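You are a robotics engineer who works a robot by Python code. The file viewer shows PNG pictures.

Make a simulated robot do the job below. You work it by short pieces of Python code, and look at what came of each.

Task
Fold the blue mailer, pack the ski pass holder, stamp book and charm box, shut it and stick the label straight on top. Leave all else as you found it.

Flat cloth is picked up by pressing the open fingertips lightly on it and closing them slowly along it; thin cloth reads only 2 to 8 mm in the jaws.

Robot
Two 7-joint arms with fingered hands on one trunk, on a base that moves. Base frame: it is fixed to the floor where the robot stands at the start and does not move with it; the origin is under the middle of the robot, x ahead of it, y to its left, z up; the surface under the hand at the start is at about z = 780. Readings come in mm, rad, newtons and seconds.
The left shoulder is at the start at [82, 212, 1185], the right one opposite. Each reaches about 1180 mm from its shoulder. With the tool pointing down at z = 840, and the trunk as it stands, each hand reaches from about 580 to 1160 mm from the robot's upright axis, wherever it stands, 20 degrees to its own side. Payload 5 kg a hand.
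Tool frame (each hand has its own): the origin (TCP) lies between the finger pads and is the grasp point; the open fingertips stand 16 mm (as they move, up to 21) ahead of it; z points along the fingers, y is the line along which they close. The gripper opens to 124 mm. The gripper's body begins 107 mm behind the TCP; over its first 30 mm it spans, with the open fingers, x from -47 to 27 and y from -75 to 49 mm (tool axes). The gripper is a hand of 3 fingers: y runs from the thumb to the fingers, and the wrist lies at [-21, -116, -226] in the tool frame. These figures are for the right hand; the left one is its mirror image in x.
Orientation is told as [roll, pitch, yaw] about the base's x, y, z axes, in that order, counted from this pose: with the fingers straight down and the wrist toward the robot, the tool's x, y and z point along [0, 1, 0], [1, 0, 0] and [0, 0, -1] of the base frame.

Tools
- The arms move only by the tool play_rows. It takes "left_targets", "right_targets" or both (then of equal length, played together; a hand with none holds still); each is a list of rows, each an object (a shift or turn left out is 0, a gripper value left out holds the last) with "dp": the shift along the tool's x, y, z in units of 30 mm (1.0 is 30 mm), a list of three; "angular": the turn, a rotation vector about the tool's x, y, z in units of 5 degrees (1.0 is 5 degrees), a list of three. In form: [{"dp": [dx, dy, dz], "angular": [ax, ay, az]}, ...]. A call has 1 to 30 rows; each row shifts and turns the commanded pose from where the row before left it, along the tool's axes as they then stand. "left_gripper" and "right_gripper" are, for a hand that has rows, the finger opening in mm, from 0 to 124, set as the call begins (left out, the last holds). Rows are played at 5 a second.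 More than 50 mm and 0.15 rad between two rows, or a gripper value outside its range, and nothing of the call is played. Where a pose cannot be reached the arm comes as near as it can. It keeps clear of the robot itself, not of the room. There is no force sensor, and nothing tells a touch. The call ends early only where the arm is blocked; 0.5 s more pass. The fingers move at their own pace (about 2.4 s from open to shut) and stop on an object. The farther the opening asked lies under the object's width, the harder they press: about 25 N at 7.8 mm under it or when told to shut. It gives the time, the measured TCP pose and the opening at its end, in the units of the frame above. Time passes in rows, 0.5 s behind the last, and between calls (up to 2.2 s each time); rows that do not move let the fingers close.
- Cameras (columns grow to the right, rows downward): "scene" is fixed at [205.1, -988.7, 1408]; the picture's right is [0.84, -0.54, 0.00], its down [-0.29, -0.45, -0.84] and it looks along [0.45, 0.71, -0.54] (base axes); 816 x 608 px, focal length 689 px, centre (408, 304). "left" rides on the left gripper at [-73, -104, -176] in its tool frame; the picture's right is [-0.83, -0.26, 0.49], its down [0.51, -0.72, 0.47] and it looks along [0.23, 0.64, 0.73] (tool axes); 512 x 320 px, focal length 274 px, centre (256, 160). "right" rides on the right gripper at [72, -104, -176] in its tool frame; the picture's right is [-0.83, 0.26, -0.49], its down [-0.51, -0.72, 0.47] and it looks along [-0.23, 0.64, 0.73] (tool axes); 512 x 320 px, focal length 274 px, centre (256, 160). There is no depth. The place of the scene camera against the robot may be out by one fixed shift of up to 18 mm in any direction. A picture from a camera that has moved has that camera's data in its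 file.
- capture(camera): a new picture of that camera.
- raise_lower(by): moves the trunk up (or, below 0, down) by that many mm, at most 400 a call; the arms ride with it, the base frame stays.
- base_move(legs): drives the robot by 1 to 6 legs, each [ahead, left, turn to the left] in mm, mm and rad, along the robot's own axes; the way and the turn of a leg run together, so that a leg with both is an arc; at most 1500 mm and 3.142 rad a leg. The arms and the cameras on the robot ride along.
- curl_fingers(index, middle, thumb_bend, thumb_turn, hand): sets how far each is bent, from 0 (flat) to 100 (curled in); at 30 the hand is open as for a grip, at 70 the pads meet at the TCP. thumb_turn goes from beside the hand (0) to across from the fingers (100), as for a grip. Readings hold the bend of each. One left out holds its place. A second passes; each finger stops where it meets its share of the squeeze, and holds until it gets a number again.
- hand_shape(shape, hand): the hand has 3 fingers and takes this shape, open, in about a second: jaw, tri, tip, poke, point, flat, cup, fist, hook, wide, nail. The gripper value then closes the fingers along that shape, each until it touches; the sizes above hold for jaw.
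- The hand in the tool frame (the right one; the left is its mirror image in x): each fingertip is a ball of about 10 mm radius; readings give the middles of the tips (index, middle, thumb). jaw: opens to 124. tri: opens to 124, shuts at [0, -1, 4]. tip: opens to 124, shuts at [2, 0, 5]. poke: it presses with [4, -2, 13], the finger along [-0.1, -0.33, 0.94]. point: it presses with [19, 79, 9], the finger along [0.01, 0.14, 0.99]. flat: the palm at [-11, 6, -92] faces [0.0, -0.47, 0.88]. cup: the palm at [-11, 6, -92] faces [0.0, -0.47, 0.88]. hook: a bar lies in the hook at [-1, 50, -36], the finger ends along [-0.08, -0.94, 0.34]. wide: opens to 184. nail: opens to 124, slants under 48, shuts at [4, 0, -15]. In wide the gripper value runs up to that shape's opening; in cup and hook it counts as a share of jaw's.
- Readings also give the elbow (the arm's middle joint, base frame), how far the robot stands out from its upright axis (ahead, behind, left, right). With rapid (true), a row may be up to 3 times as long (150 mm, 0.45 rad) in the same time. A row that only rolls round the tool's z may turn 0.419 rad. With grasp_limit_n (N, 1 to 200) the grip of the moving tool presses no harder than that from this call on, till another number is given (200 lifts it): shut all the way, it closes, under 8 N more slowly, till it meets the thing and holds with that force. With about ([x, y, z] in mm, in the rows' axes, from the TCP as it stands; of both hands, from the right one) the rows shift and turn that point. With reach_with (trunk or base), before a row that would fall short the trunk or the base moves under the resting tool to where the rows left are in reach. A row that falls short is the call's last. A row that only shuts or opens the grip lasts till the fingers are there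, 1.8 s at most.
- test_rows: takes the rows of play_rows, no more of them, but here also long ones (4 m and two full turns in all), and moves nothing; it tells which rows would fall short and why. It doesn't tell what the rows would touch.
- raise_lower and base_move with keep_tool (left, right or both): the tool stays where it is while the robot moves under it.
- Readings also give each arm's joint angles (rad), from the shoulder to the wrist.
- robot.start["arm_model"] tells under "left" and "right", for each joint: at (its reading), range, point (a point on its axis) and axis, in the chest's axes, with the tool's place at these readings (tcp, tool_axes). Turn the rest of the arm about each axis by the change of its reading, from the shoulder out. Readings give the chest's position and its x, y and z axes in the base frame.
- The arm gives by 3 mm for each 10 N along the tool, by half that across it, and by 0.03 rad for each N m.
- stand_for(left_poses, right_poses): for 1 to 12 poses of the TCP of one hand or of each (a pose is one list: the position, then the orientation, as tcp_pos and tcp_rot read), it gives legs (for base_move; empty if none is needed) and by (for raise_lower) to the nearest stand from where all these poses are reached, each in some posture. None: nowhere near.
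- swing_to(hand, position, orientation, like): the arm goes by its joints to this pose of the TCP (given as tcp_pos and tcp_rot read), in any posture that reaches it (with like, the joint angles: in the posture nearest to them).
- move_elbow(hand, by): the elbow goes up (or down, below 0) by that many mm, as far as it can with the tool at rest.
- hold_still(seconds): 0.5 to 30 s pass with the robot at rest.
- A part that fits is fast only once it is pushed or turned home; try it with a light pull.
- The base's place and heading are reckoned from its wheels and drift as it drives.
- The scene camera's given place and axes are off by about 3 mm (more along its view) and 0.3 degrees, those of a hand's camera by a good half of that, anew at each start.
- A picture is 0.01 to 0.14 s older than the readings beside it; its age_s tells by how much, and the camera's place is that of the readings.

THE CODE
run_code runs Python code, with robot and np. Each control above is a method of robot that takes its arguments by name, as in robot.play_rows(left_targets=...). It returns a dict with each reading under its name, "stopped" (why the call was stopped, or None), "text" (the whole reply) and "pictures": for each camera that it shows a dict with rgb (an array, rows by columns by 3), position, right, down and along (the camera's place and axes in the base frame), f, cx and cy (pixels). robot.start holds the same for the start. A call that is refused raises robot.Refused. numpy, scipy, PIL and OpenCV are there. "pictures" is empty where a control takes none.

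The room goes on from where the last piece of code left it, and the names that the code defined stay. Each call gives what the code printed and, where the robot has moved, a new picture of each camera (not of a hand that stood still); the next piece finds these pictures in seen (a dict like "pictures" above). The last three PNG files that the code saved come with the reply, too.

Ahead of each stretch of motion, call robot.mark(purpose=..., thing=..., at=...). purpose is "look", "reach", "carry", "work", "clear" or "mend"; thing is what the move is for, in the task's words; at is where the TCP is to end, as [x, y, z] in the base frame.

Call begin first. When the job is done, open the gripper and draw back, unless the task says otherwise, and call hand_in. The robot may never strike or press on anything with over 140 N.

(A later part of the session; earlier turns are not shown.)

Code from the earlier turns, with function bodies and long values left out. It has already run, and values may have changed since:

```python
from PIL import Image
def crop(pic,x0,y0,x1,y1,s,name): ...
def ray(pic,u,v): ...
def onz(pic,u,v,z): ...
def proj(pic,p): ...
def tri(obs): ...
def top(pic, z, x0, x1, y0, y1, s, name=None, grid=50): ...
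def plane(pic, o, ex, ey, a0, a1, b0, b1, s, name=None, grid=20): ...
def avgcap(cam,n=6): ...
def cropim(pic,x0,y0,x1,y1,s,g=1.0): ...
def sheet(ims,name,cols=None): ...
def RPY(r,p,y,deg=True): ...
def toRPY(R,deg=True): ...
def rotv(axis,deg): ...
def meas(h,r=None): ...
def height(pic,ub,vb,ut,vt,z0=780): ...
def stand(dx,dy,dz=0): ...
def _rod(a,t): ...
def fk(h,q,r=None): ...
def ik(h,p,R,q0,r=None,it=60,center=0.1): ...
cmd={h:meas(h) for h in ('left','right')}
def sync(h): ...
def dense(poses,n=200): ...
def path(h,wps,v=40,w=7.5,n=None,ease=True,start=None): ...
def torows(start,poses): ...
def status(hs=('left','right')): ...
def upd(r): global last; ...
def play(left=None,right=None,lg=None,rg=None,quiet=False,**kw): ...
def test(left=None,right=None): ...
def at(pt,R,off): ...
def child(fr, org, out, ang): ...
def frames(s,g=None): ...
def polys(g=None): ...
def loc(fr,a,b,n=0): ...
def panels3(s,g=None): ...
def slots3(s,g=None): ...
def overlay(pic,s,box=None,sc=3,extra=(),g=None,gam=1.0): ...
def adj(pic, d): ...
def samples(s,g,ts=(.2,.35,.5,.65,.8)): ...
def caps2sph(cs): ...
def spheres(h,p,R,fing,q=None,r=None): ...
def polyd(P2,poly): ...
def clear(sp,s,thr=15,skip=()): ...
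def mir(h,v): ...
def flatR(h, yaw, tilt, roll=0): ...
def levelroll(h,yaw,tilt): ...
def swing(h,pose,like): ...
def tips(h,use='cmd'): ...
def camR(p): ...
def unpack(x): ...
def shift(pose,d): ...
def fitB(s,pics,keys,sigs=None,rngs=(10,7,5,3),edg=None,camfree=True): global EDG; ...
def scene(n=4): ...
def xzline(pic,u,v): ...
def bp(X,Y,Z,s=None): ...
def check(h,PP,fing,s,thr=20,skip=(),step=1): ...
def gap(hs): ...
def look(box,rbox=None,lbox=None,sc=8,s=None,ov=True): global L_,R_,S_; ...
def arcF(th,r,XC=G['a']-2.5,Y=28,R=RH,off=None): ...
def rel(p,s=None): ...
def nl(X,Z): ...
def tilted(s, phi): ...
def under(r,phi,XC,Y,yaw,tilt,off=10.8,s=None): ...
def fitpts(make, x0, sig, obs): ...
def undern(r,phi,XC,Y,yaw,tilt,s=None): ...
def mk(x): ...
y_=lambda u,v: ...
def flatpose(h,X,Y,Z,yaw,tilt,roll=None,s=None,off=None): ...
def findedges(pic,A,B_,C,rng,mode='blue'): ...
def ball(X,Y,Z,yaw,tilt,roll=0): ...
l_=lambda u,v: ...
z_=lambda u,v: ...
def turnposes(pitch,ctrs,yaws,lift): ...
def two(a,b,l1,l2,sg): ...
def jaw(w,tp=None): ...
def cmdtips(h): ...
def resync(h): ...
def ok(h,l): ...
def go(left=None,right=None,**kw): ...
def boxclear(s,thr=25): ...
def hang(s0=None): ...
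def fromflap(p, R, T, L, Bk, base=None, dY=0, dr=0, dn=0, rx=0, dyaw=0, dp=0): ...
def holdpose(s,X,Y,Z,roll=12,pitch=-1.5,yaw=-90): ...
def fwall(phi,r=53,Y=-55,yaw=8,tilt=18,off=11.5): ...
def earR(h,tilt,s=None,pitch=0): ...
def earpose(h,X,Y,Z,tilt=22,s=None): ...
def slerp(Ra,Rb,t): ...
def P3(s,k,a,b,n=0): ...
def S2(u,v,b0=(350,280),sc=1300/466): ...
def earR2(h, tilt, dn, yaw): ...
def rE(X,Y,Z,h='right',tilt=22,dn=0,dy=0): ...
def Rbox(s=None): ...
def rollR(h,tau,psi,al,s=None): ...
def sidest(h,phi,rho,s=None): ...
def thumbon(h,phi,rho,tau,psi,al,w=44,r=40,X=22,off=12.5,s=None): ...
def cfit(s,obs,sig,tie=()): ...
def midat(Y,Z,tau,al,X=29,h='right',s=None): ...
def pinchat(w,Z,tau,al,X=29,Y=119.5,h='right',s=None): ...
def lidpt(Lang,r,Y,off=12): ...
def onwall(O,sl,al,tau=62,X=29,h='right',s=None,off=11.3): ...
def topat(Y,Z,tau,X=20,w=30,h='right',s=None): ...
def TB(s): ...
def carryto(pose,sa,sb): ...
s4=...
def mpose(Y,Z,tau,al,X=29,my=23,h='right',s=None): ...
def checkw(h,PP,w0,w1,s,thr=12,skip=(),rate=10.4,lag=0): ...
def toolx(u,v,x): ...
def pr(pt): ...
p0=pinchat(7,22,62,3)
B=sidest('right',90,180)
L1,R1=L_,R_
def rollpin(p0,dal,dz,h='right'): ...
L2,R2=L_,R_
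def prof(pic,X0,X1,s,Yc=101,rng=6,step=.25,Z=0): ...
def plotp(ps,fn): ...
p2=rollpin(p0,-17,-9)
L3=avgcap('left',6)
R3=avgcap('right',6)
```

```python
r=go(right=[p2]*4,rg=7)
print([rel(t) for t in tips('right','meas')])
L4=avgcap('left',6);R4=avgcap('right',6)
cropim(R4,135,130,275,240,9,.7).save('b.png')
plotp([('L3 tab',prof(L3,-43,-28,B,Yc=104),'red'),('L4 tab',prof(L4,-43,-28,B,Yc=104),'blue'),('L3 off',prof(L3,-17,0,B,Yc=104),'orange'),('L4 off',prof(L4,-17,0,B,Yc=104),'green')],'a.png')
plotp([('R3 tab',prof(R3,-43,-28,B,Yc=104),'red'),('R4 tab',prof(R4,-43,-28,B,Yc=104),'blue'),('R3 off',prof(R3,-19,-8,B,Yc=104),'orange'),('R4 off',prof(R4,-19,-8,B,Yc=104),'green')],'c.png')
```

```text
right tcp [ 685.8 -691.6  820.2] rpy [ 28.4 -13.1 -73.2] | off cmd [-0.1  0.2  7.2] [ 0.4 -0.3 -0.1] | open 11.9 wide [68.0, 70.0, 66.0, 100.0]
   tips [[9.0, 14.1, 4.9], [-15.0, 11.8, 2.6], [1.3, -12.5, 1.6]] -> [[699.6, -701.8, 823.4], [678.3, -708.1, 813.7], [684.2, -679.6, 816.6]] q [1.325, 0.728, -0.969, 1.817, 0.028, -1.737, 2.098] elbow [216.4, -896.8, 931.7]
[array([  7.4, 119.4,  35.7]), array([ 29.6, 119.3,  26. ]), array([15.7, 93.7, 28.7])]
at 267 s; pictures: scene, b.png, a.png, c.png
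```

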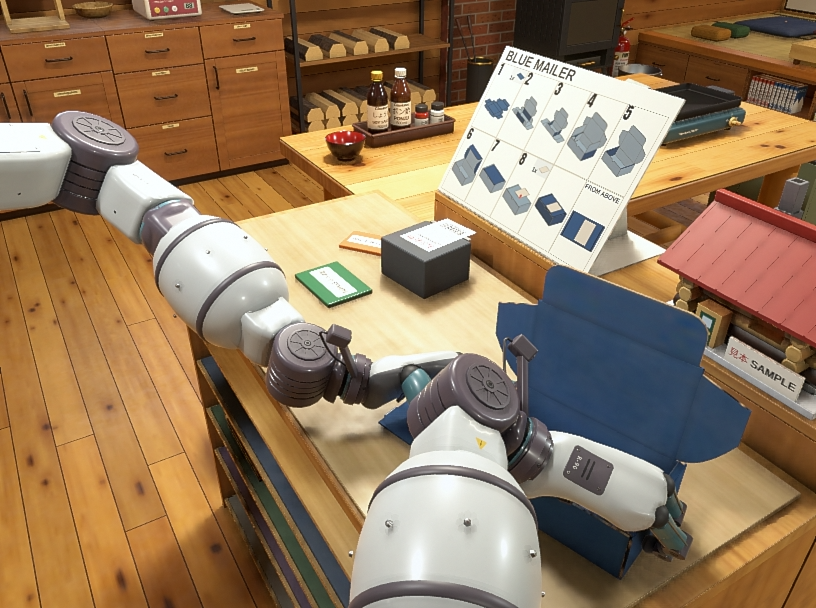

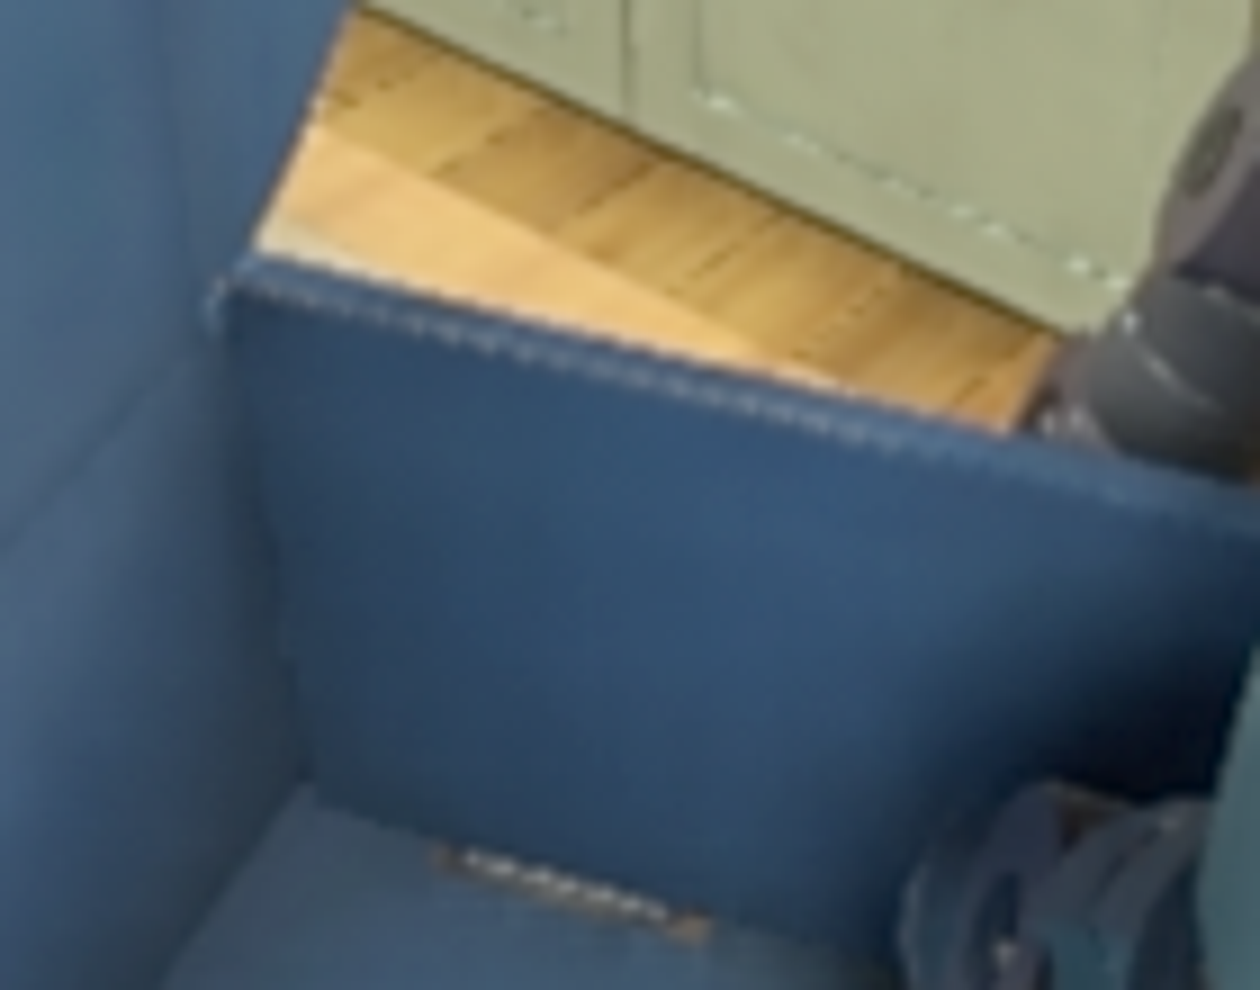

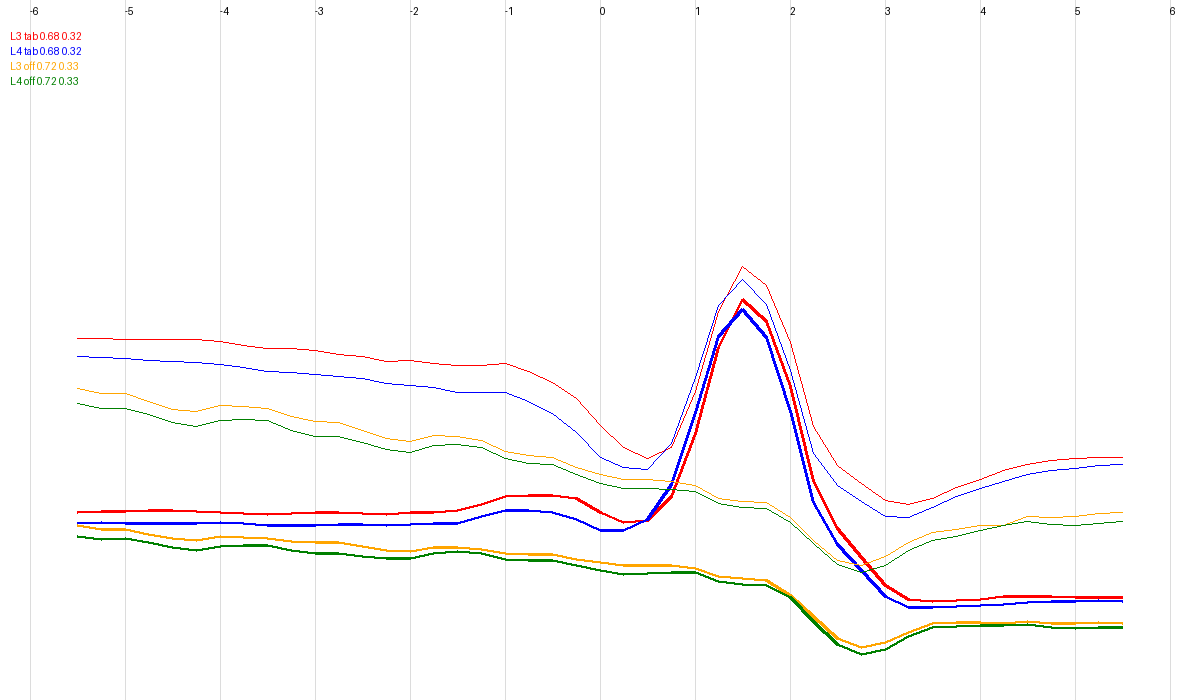

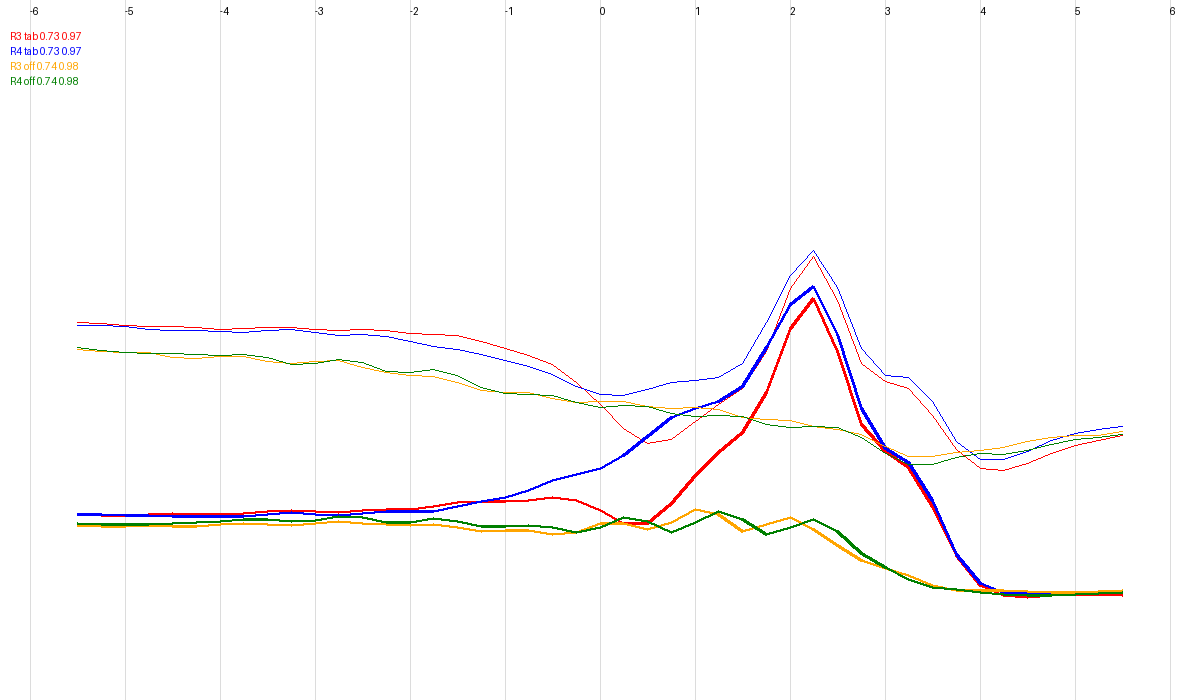

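```python
eY=frames(B)['base'][2]
def sh(p,dy,dz): return (p[0]+eY*dy+[0,0,dz],p[1])
go(right=path('right',[sh(p2,5,0)],n=2,ease=False),quiet=True)
r=go(right=path('right',[sh(p2,8,-3)],n=3,ease=False)+[sh(p2,8,-3)],rg=11);status(['left'])
print([rel(t) for t in tips('right','meas')])
L5=avgcap('left',6);R5=avgcap('right',6)
cropim(R5,135,130,275,240,9,.7).save('b.png')
plotp([('L4 tab',prof(L4,-43,-28,B,Yc=104),'red'),('L5 tab',prof(L5,-43,-28,B,Yc=107),'blue'),('L4 off',prof(L4,-17,0,B,Yc=104),'orange'),('L5 off',prof(L5,-17,0,B,Yc=107),'green')],'a.png')
plotp([('R4 tab',prof(R4,-43,-28,B,Yc=104),'red'),('R5 tab',prof(R5,-43,-28,B,Yc=107),'blue'),('R4 off',prof(R4,-19,-8,B,Yc=104),'orange'),('R5 off',prof(R5,-19,-8,B,Yc=107),'green')],'c.png')
```

```text
right tcp [ 687.3 -698.8  809.8] rpy [ 28.  -13.2 -73.1] | off cmd [-0.9  0.7 -0.1] [ 0.2  0.1 -0. ] | open 11.8 wide [68.0, 70.0, 66.0, 100.0]
   tips [[8.8, 12.9, 5.0], [-15.1, 10.5, 2.8], [2.5, -13.6, 1.8]] -> [[700.6, -707.9, 812.5], [679.4, -714.2, 802.9], [686.4, -685.3, 806.3]] q [1.326, 0.74, -0.983, 1.803, 0.035, -1.717, 2.105] elbow [215.5, -897.7, 933.1]
left tcp [ 641.9 -491.1  817.3] rpy [-68.2  -0.2  16.8] | off cmd [-0.3  1.  -1.4] [-0.2 -0.2  0.1] | open 135.9 wide [30.0, 28.0, 38.0, 97.0]
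   tips [[-8.1, 73.6, 2.5], [14.8, 76.4, 1.8], [0.1, -77.4, -0.8]] -> [[713.9, -474.9, 824.1], [714.0, -465.4, 803.1], [567.6, -512.7, 817.3]] q [1.808, 0.604, -1.85, 1.799, 2.798, 0.668, -0.023] elbow [327.0, 65.5, 1052.3]
[array([  8.1, 125.7,  24.9]), array([ 30.3, 125.5,  15.3]), array([ 15.2, 100. ,  18.4])]
at 269 s; pictures: scene, right, b.png, a.png, c.png
```

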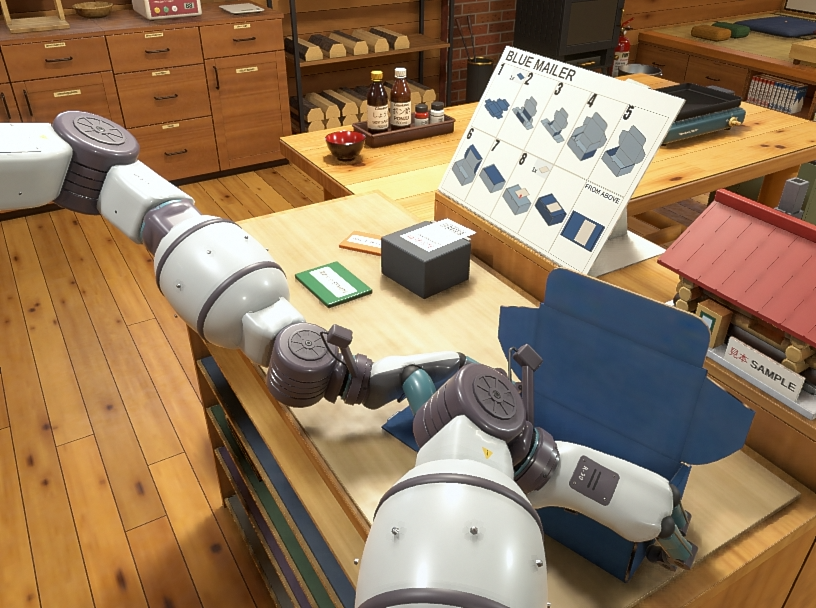

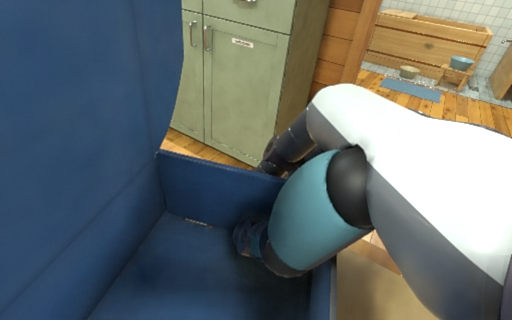

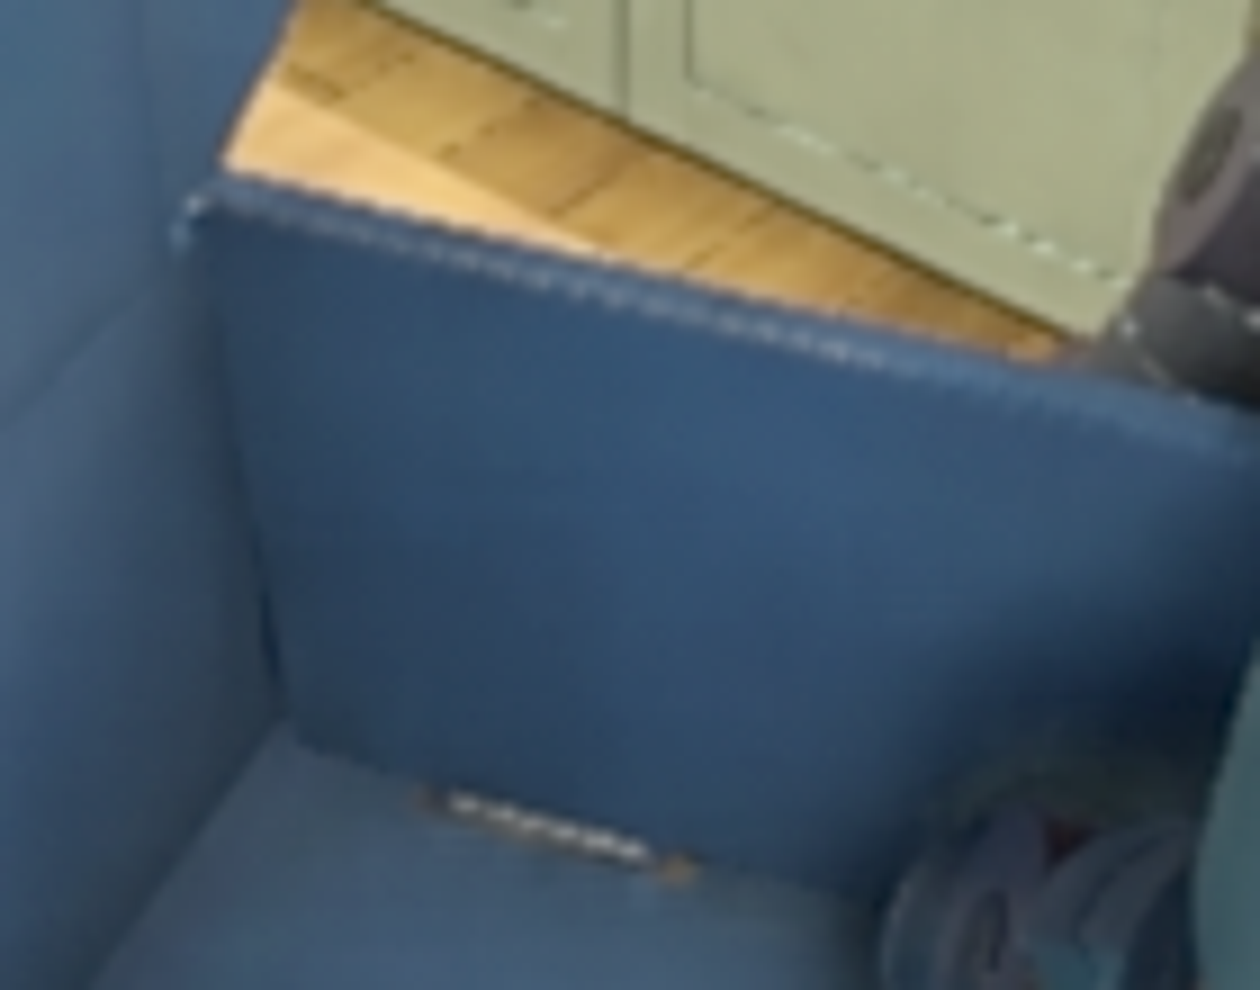

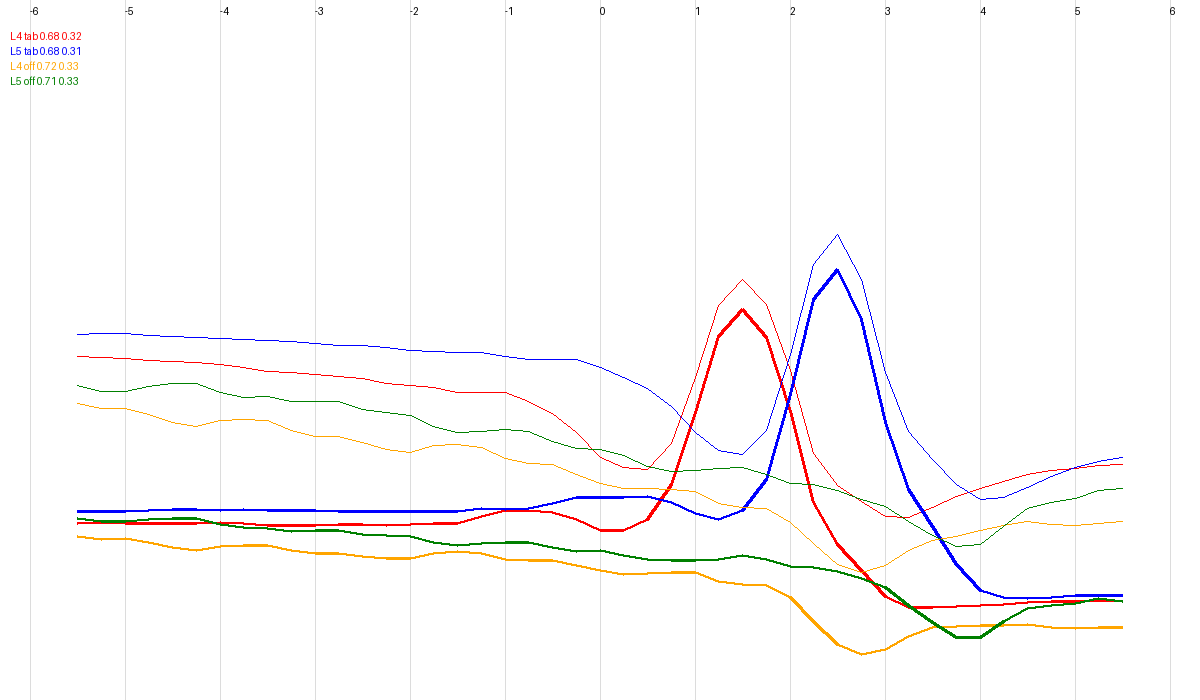

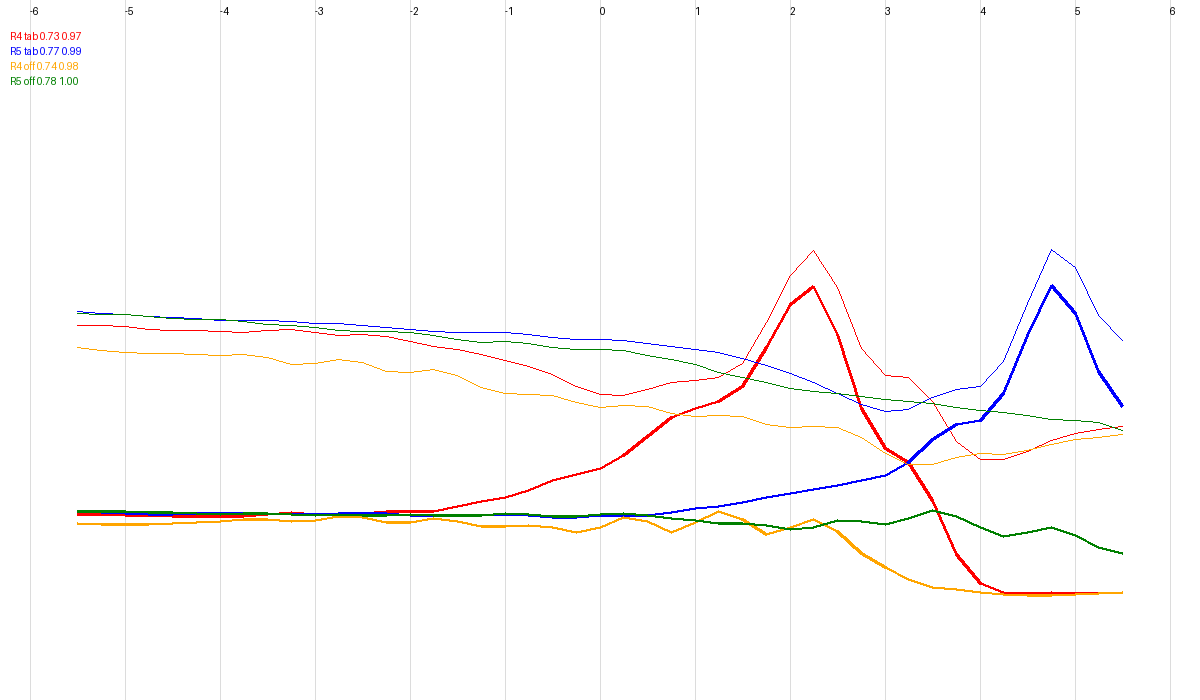

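```python
def campic(h,p,R):
    m=np.array([1 if h=='right' else -1,1,1.]);k=m[0]
    return dict(position=p+R@(np.array([72,-104,-176.])*m),right=R@np.array([-0.83,0.26*k,-0.49*k]),down=R@np.array([-0.51*k,-0.72,0.47]),along=R@np.array([-0.23*k,0.64,0.73]),f=274,cx=256,cy=160)
cp=campic('right',np.array([688.6,-677.3,828.9]),RPY(21.3,9.9,-70.2))
F=frames(s4)['I+'];p=loc(F,60.8,-35,0);t=proj(cp,loc(F,60.8,-30,0))-proj(cp,p);print('px/mm along',np.linalg.norm(t)/5);t/=np.linalg.norm(t);n=np.array([-t[1],t[0]])
print('len',(proj(cp,loc(F,61.8,-35,0))-proj(cp,p))@n,'thick',(proj(cp,loc(F,60.8,-35,1))-proj(cp,p))@n)
p=bp(-35,103,0,s4);print('slot',(proj(cp,bp(-35,104,0,s4))-proj(cp,p))@n,(proj(cp,bp(-35,103,1,s4))-proj(cp,p))@n)
plotp([('R1',prof(R1,-50,-15,B,Yc=104,Z=66),'red'),('R4',prof(R4,-50,-15,B,Yc=105,Z=66),'blue'),('R5',prof(R5,-50,-15,B,Yc=111,Z=66),'green'),('L5',prof(L5,-50,-15,B,Yc=111,Z=66),'orange')],'a.png')
S_=avgcap('scene',8);cropim(S_,600,515,670,595,14,.6).save('b.png')
```

```text
px/mm along 1.481010442305235
len 1.1345199196516522 thick 1.004718807864004
slot -1.034432535210692 -0.3507501340682938
at 269 s; pictures: a.png, b.png
```

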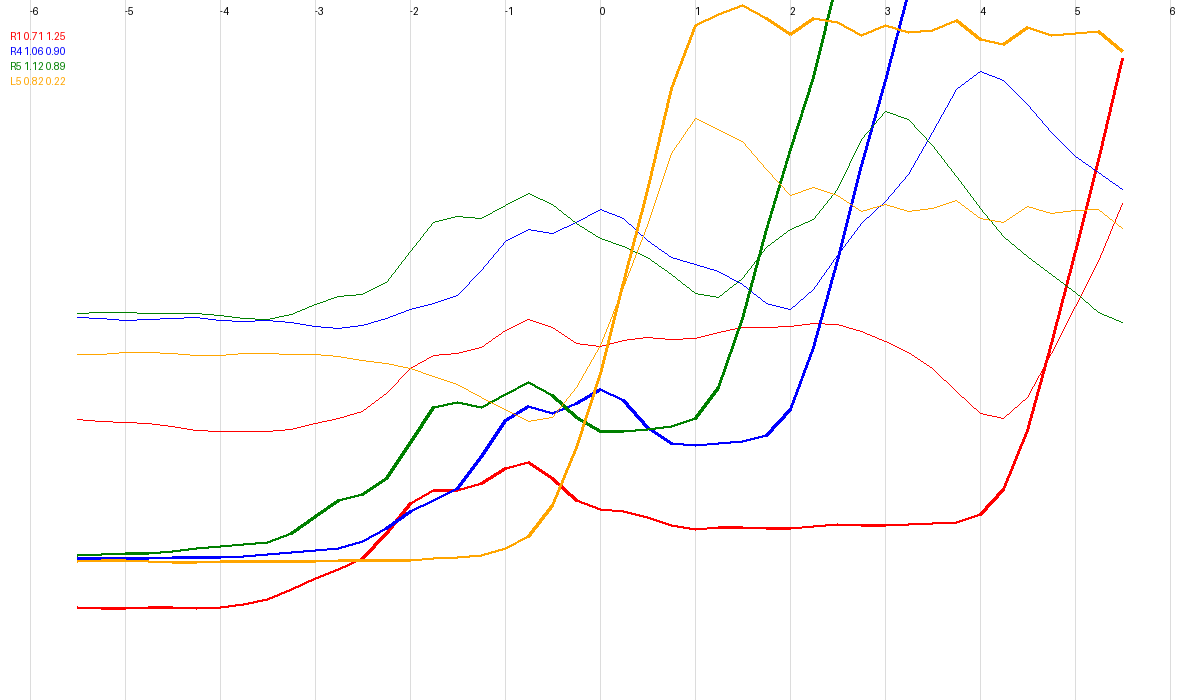

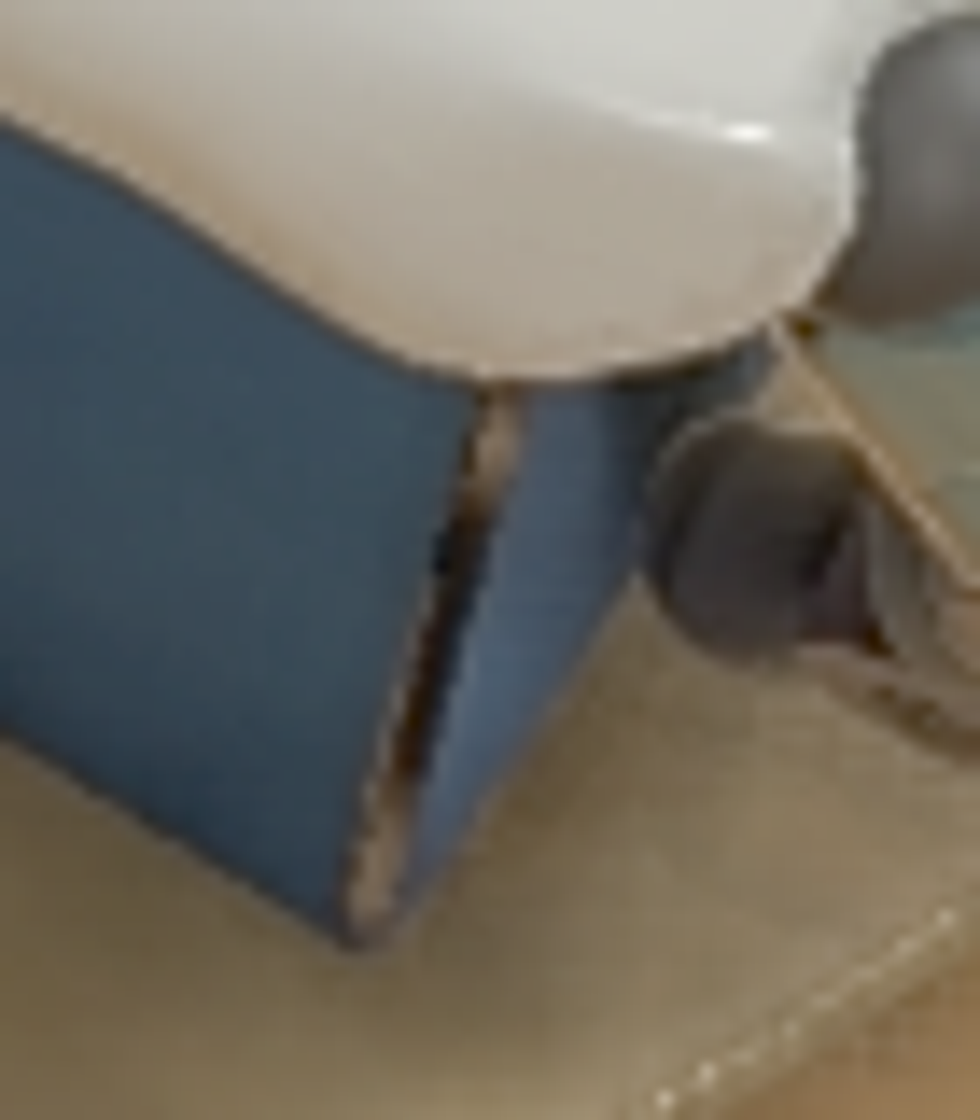

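```python
r=go(right=[cmd['right']]*3,rg=14.2)
print([rel(t) for t in tips('right','meas')])
L6=avgcap('left',6);R6=avgcap('right',6)
cropim(R6,135,130,275,240,9,.7).save('b.png')
plotp([('L5 tab',prof(L5,-43,-28,B,Yc=110),'red'),('L6 tab',prof(L6,-43,-28,B,Yc=110),'blue'),('L5 off',prof(L5,-17,0,B,Yc=110),'orange'),('L6 off',prof(L6,-17,0,B,Yc=110),'green')],'a.png')
plotp([('R5 tab',prof(R5,-43,-28,B,Yc=110),'red'),('R6 tab',prof(R6,-43,-28,B,Yc=110),'blue'),('R5 top',prof(R5,-50,-15,B,Yc=111,Z=66),'orange'),('R6 top',prof(R6,-50,-15,B,Yc=111,Z=66),'green')],'c.png')
```

```text
right tcp [ 688.1 -698.9  809.5] rpy [ 28.  -13.2 -73. ] | off cmd [-0.1  0.6 -0.4] [0.2 0.  0.1] | open 15.0 wide [68.0, 70.0, 65.0, 100.0]
   tips [[7.4, 13.8, 4.9], [-14.1, 12.3, 2.8], [1.0, -14.1, 1.4]] -> [[700.5, -709.4, 811.8], [681.6, -715.6, 803.4], [685.6, -685.5, 805.5]] q [1.326, 0.74, -0.983, 1.801, 0.035, -1.716, 2.105] elbow [215.5, -897.7, 933.1]
[array([  8.7, 127. ,  24.3]), array([ 28.6, 127.5,  15.9]), array([16. , 99.9, 17.7])]
at 271 s; pictures: scene, right, left, b.png, a.png, c.png
```

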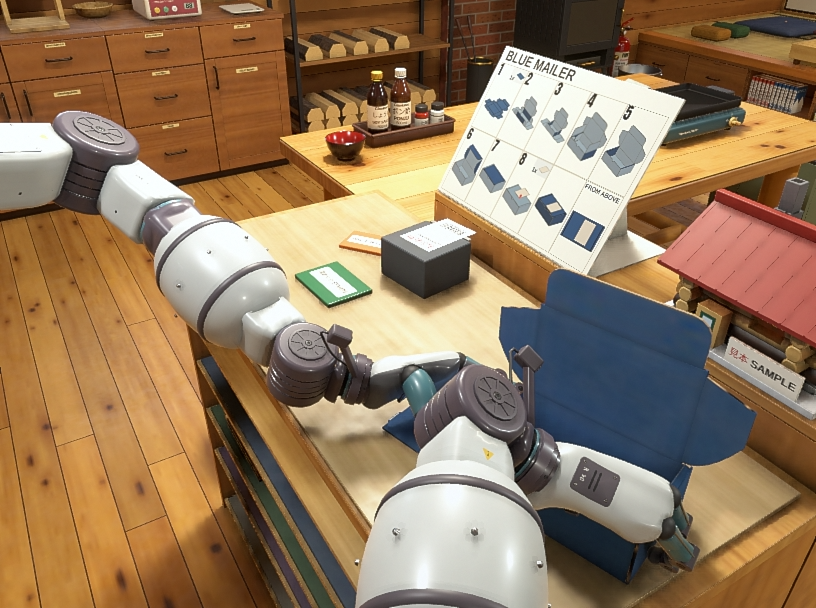

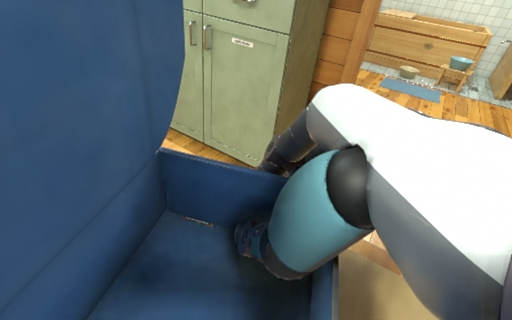

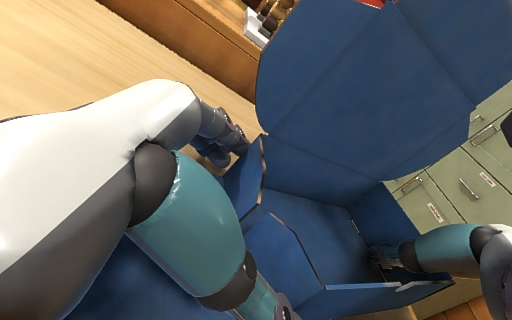

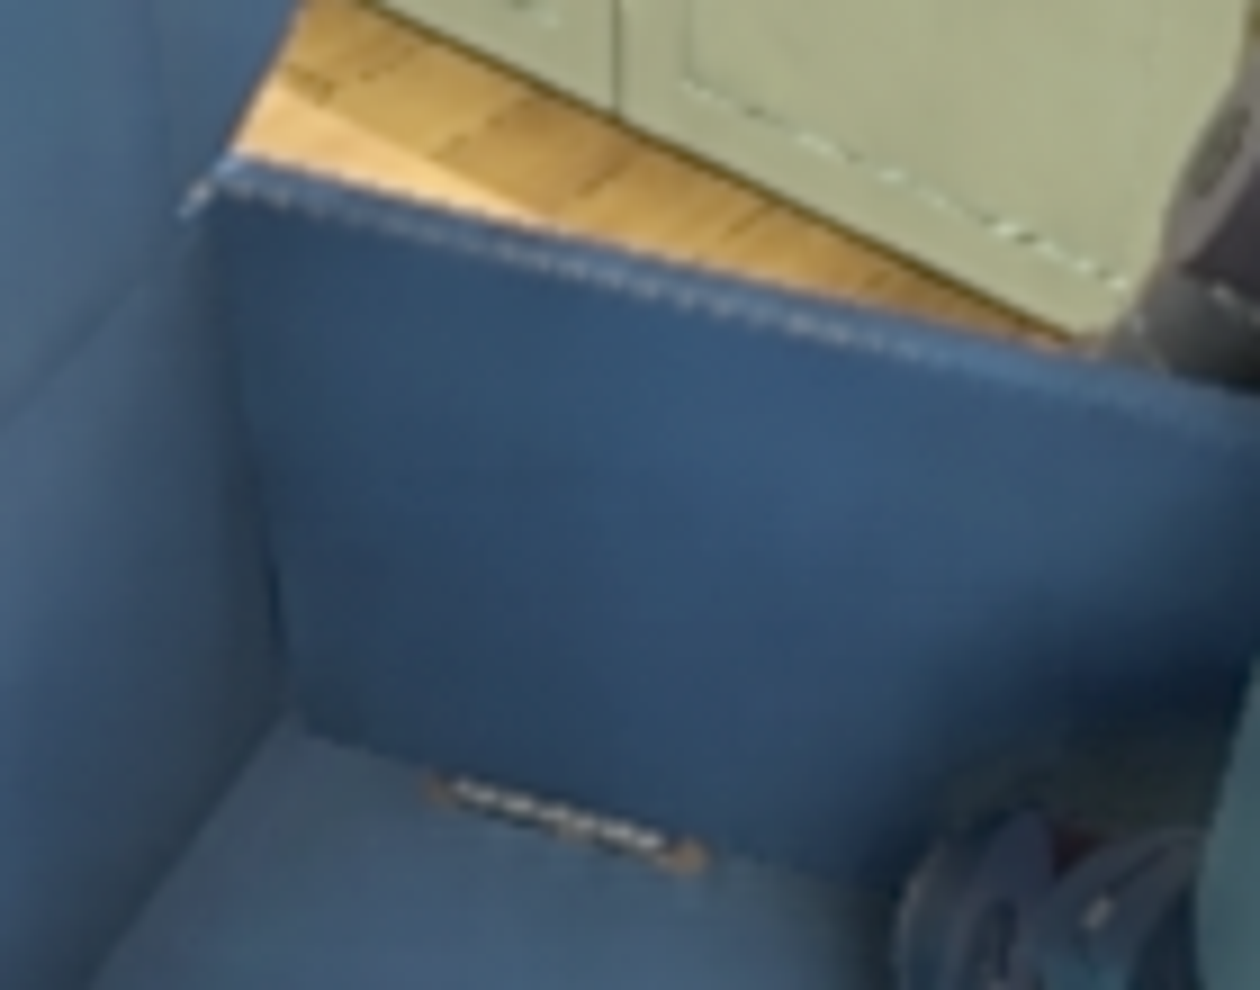

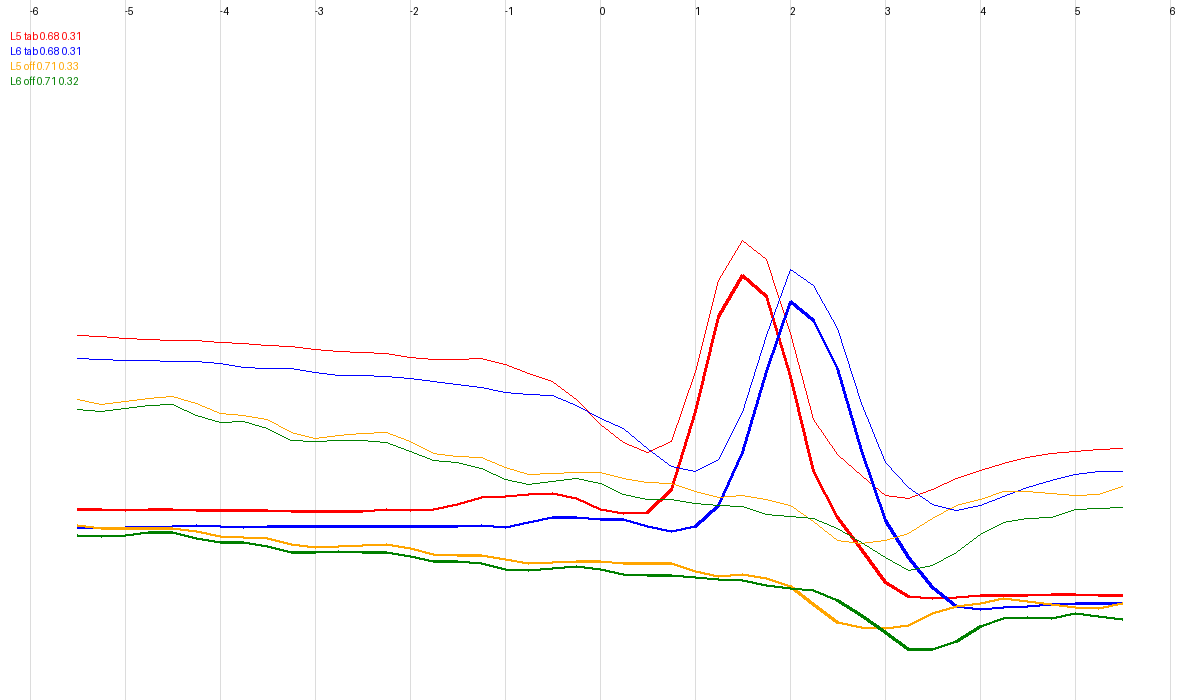

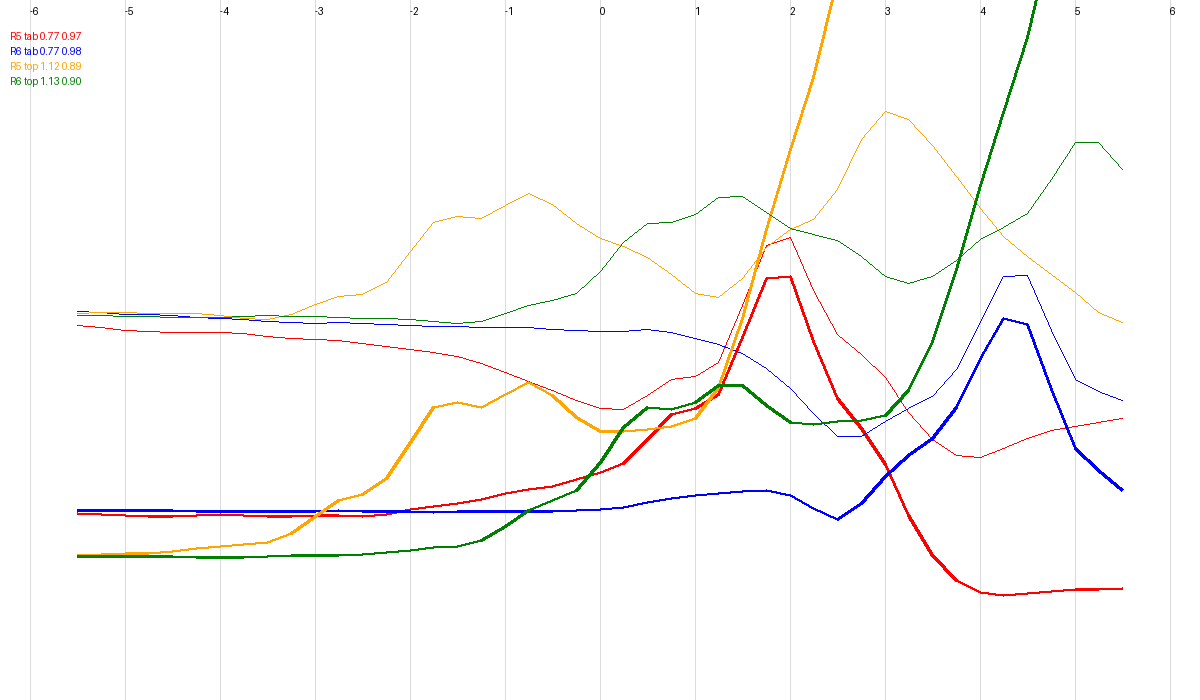

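```python
r=go(right=[cmd['right']]*3,rg=19)
print([rel(t) for t in tips('right','meas')])
L7=avgcap('left',6);R7=avgcap('right',6)
cropim(R7,135,130,275,240,9,.7).save('b.png')
plotp([('L6 tab',prof(L6,-43,-28,B,Yc=111),'red'),('L7 tab',prof(L7,-43,-28,B,Yc=111),'blue'),('L6 off',prof(L6,-17,0,B,Yc=111),'orange'),('L7 off',prof(L7,-17,0,B,Yc=111),'green')],'a.png')
plotp([('R6 tab',prof(R6,-43,-28,B,Yc=112),'red'),('R7 tab',prof(R7,-43,-28,B,Yc=112),'blue'),('R6 top',prof(R6,-50,-15,B,Yc=113,Z=66),'orange'),('R7 top',prof(R7,-50,-15,B,Yc=113,Z=66),'green')],'c.png')
```

```text
right tcp [ 688.1 -699.3  809.6] rpy [ 28.  -13.2 -73.1] | off cmd [-0.1  0.2 -0.3] [0.2 0.  0. ] | open 18.9 wide [66.0, 68.0, 63.0, 100.0]
   tips [[9.3, 15.5, 5.1], [-15.0, 15.1, 2.6], [0.8, -15.3, 1.8]] -> [[702.7, -710.7, 813.0], [681.5, -718.9, 803.9], [685.3, -684.9, 804.9]] q [1.326, 0.74, -0.983, 1.801, 0.035, -1.716, 2.105] elbow [212.6, -902.3, 937.5]
[array([  7. , 128.9,  25.5]), array([ 29.6, 130.7,  16.4]), array([16.1, 99.2, 17. ])]
at 272 s; pictures: scene, right, b.png, a.png, c.png
```

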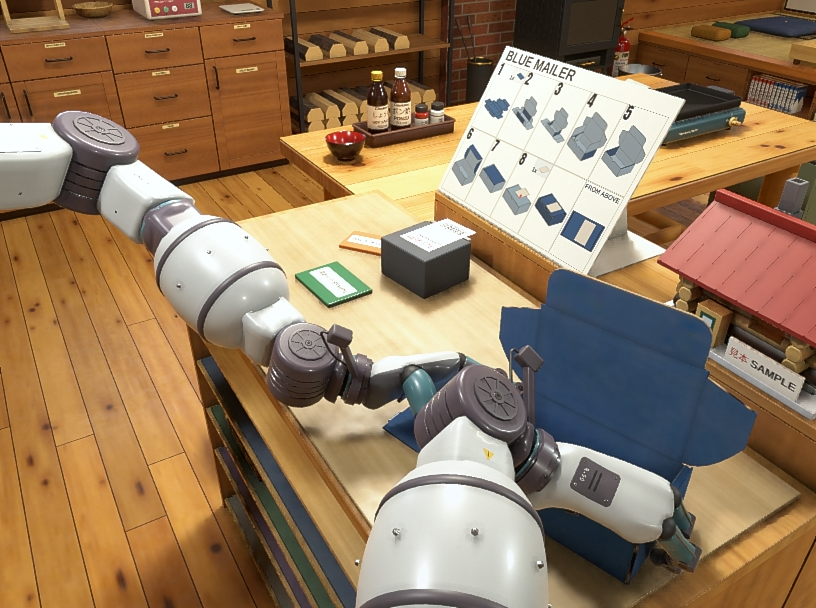

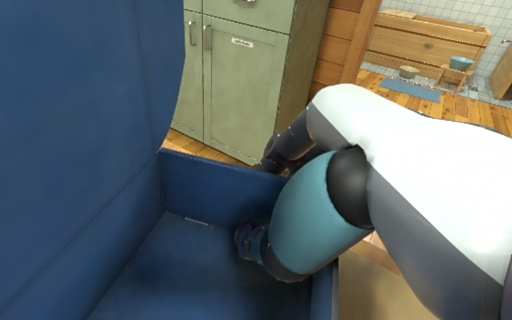

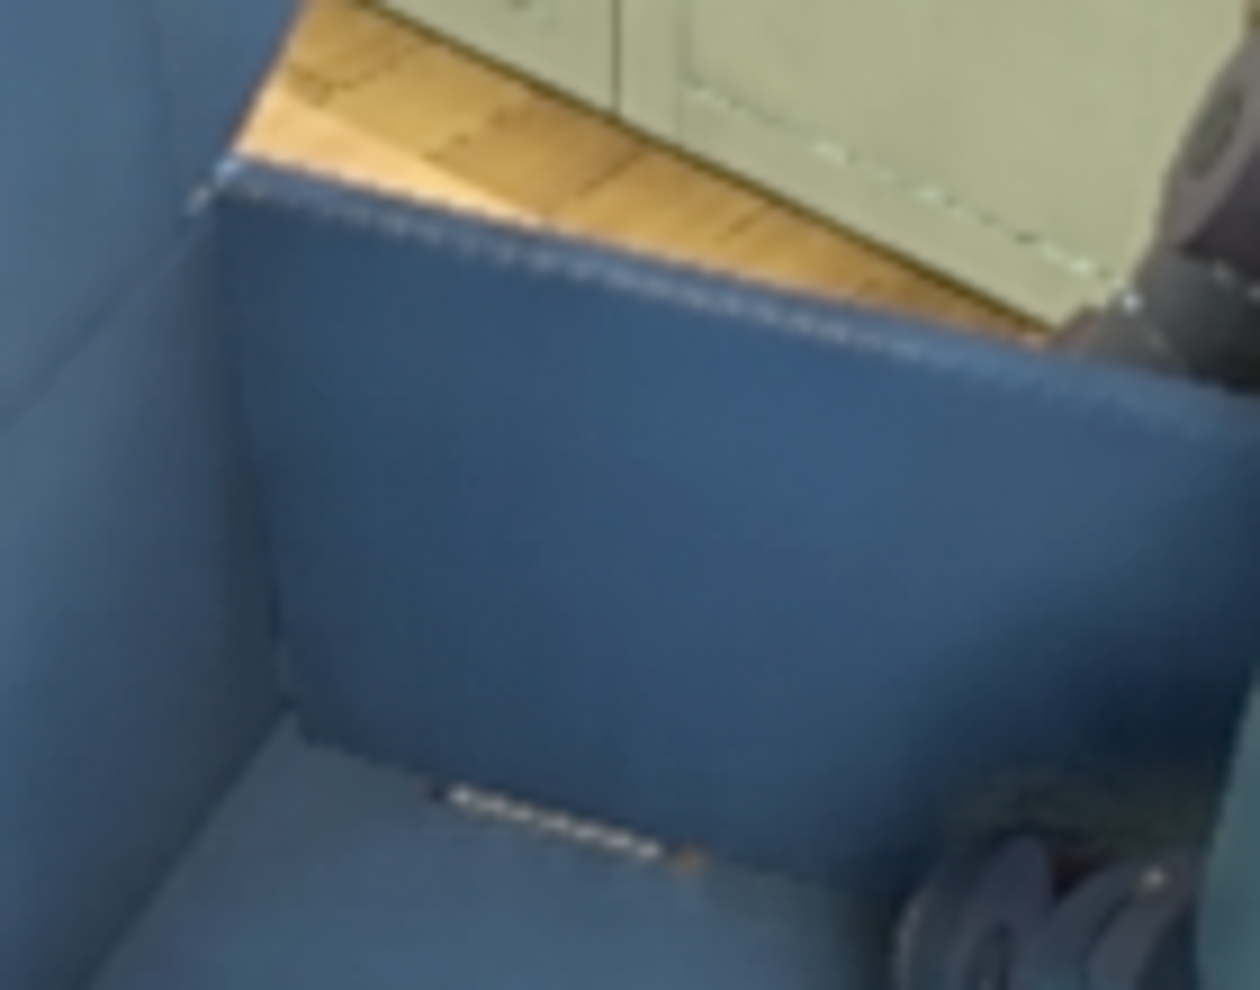

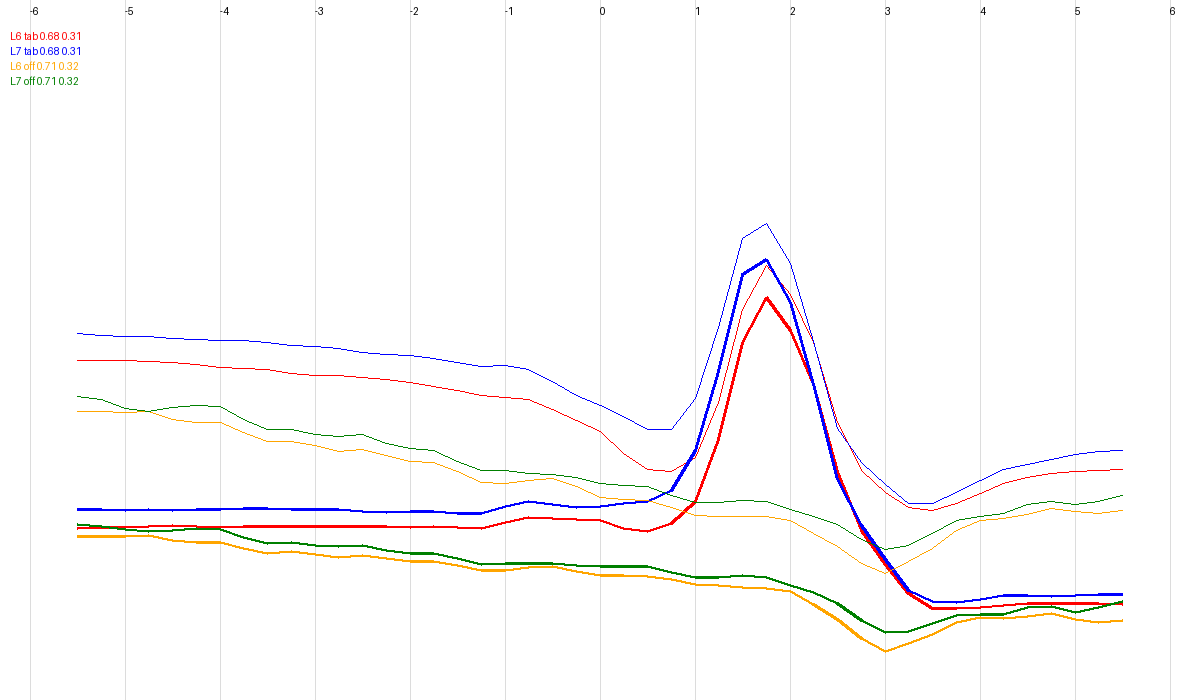

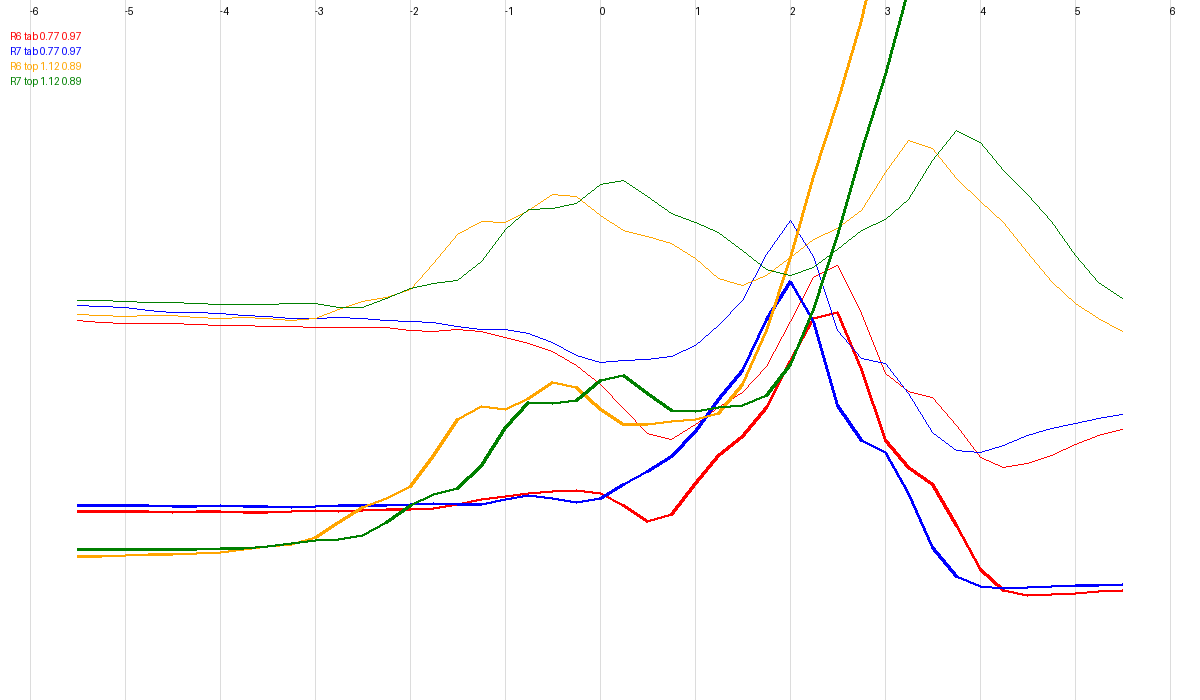

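```python
r=go(right=[cmd['right']]*3,rg=25)
print([rel(t) for t in tips('right','meas')])
L8=avgcap('left',6);R8=avgcap('right',6)
cropim(R8,135,130,295,270,8,.7).save('b.png')
plotp([('L7 tab',prof(L7,-43,-28,B,Yc=111),'red'),('L8 tab',prof(L8,-43,-28,B,Yc=111),'blue'),('L7 off',prof(L7,-17,0,B,Yc=111),'orange'),('L8 off',prof(L8,-17,0,B,Yc=111),'green')],'a.png')
plotp([('R7 tab',prof(R7,-43,-28,B,Yc=112),'red'),('R8 tab',prof(R8,-43,-28,B,Yc=112),'blue'),('R7 top',prof(R7,-50,-15,B,Yc=113,Z=66),'orange'),('R8 top',prof(R8,-50,-15,B,Yc=113,Z=66),'green')],'c.png')
```

```text
right tcp [ 688.9 -700.7  813.1] rpy [ 28.1 -13.  -73.1] | off cmd [ 0.7 -1.2  3.2] [ 0.4 -0.  -0. ] | open 26.7 wide [62.0, 62.0, 61.0, 100.0]
   tips [[8.3, 21.9, 5.6], [-16.5, 21.7, 5.1], [0.2, -24.1, 3.9]] -> [[704.7, -718.4, 817.0], [684.2, -727.1, 806.0], [684.2, -678.4, 804.4]] q [1.328, 0.744, -0.979, 1.806, 0.038, -1.717, 2.103] elbow [213.6, -898.8, 935.8]
[array([  7.3, 136.8,  29.6]), array([ 29.4, 139.3,  18.6]), array([15.2, 92.7, 16.5])]
at 273 s; pictures: scene, right, b.png, a.png, c.png
```

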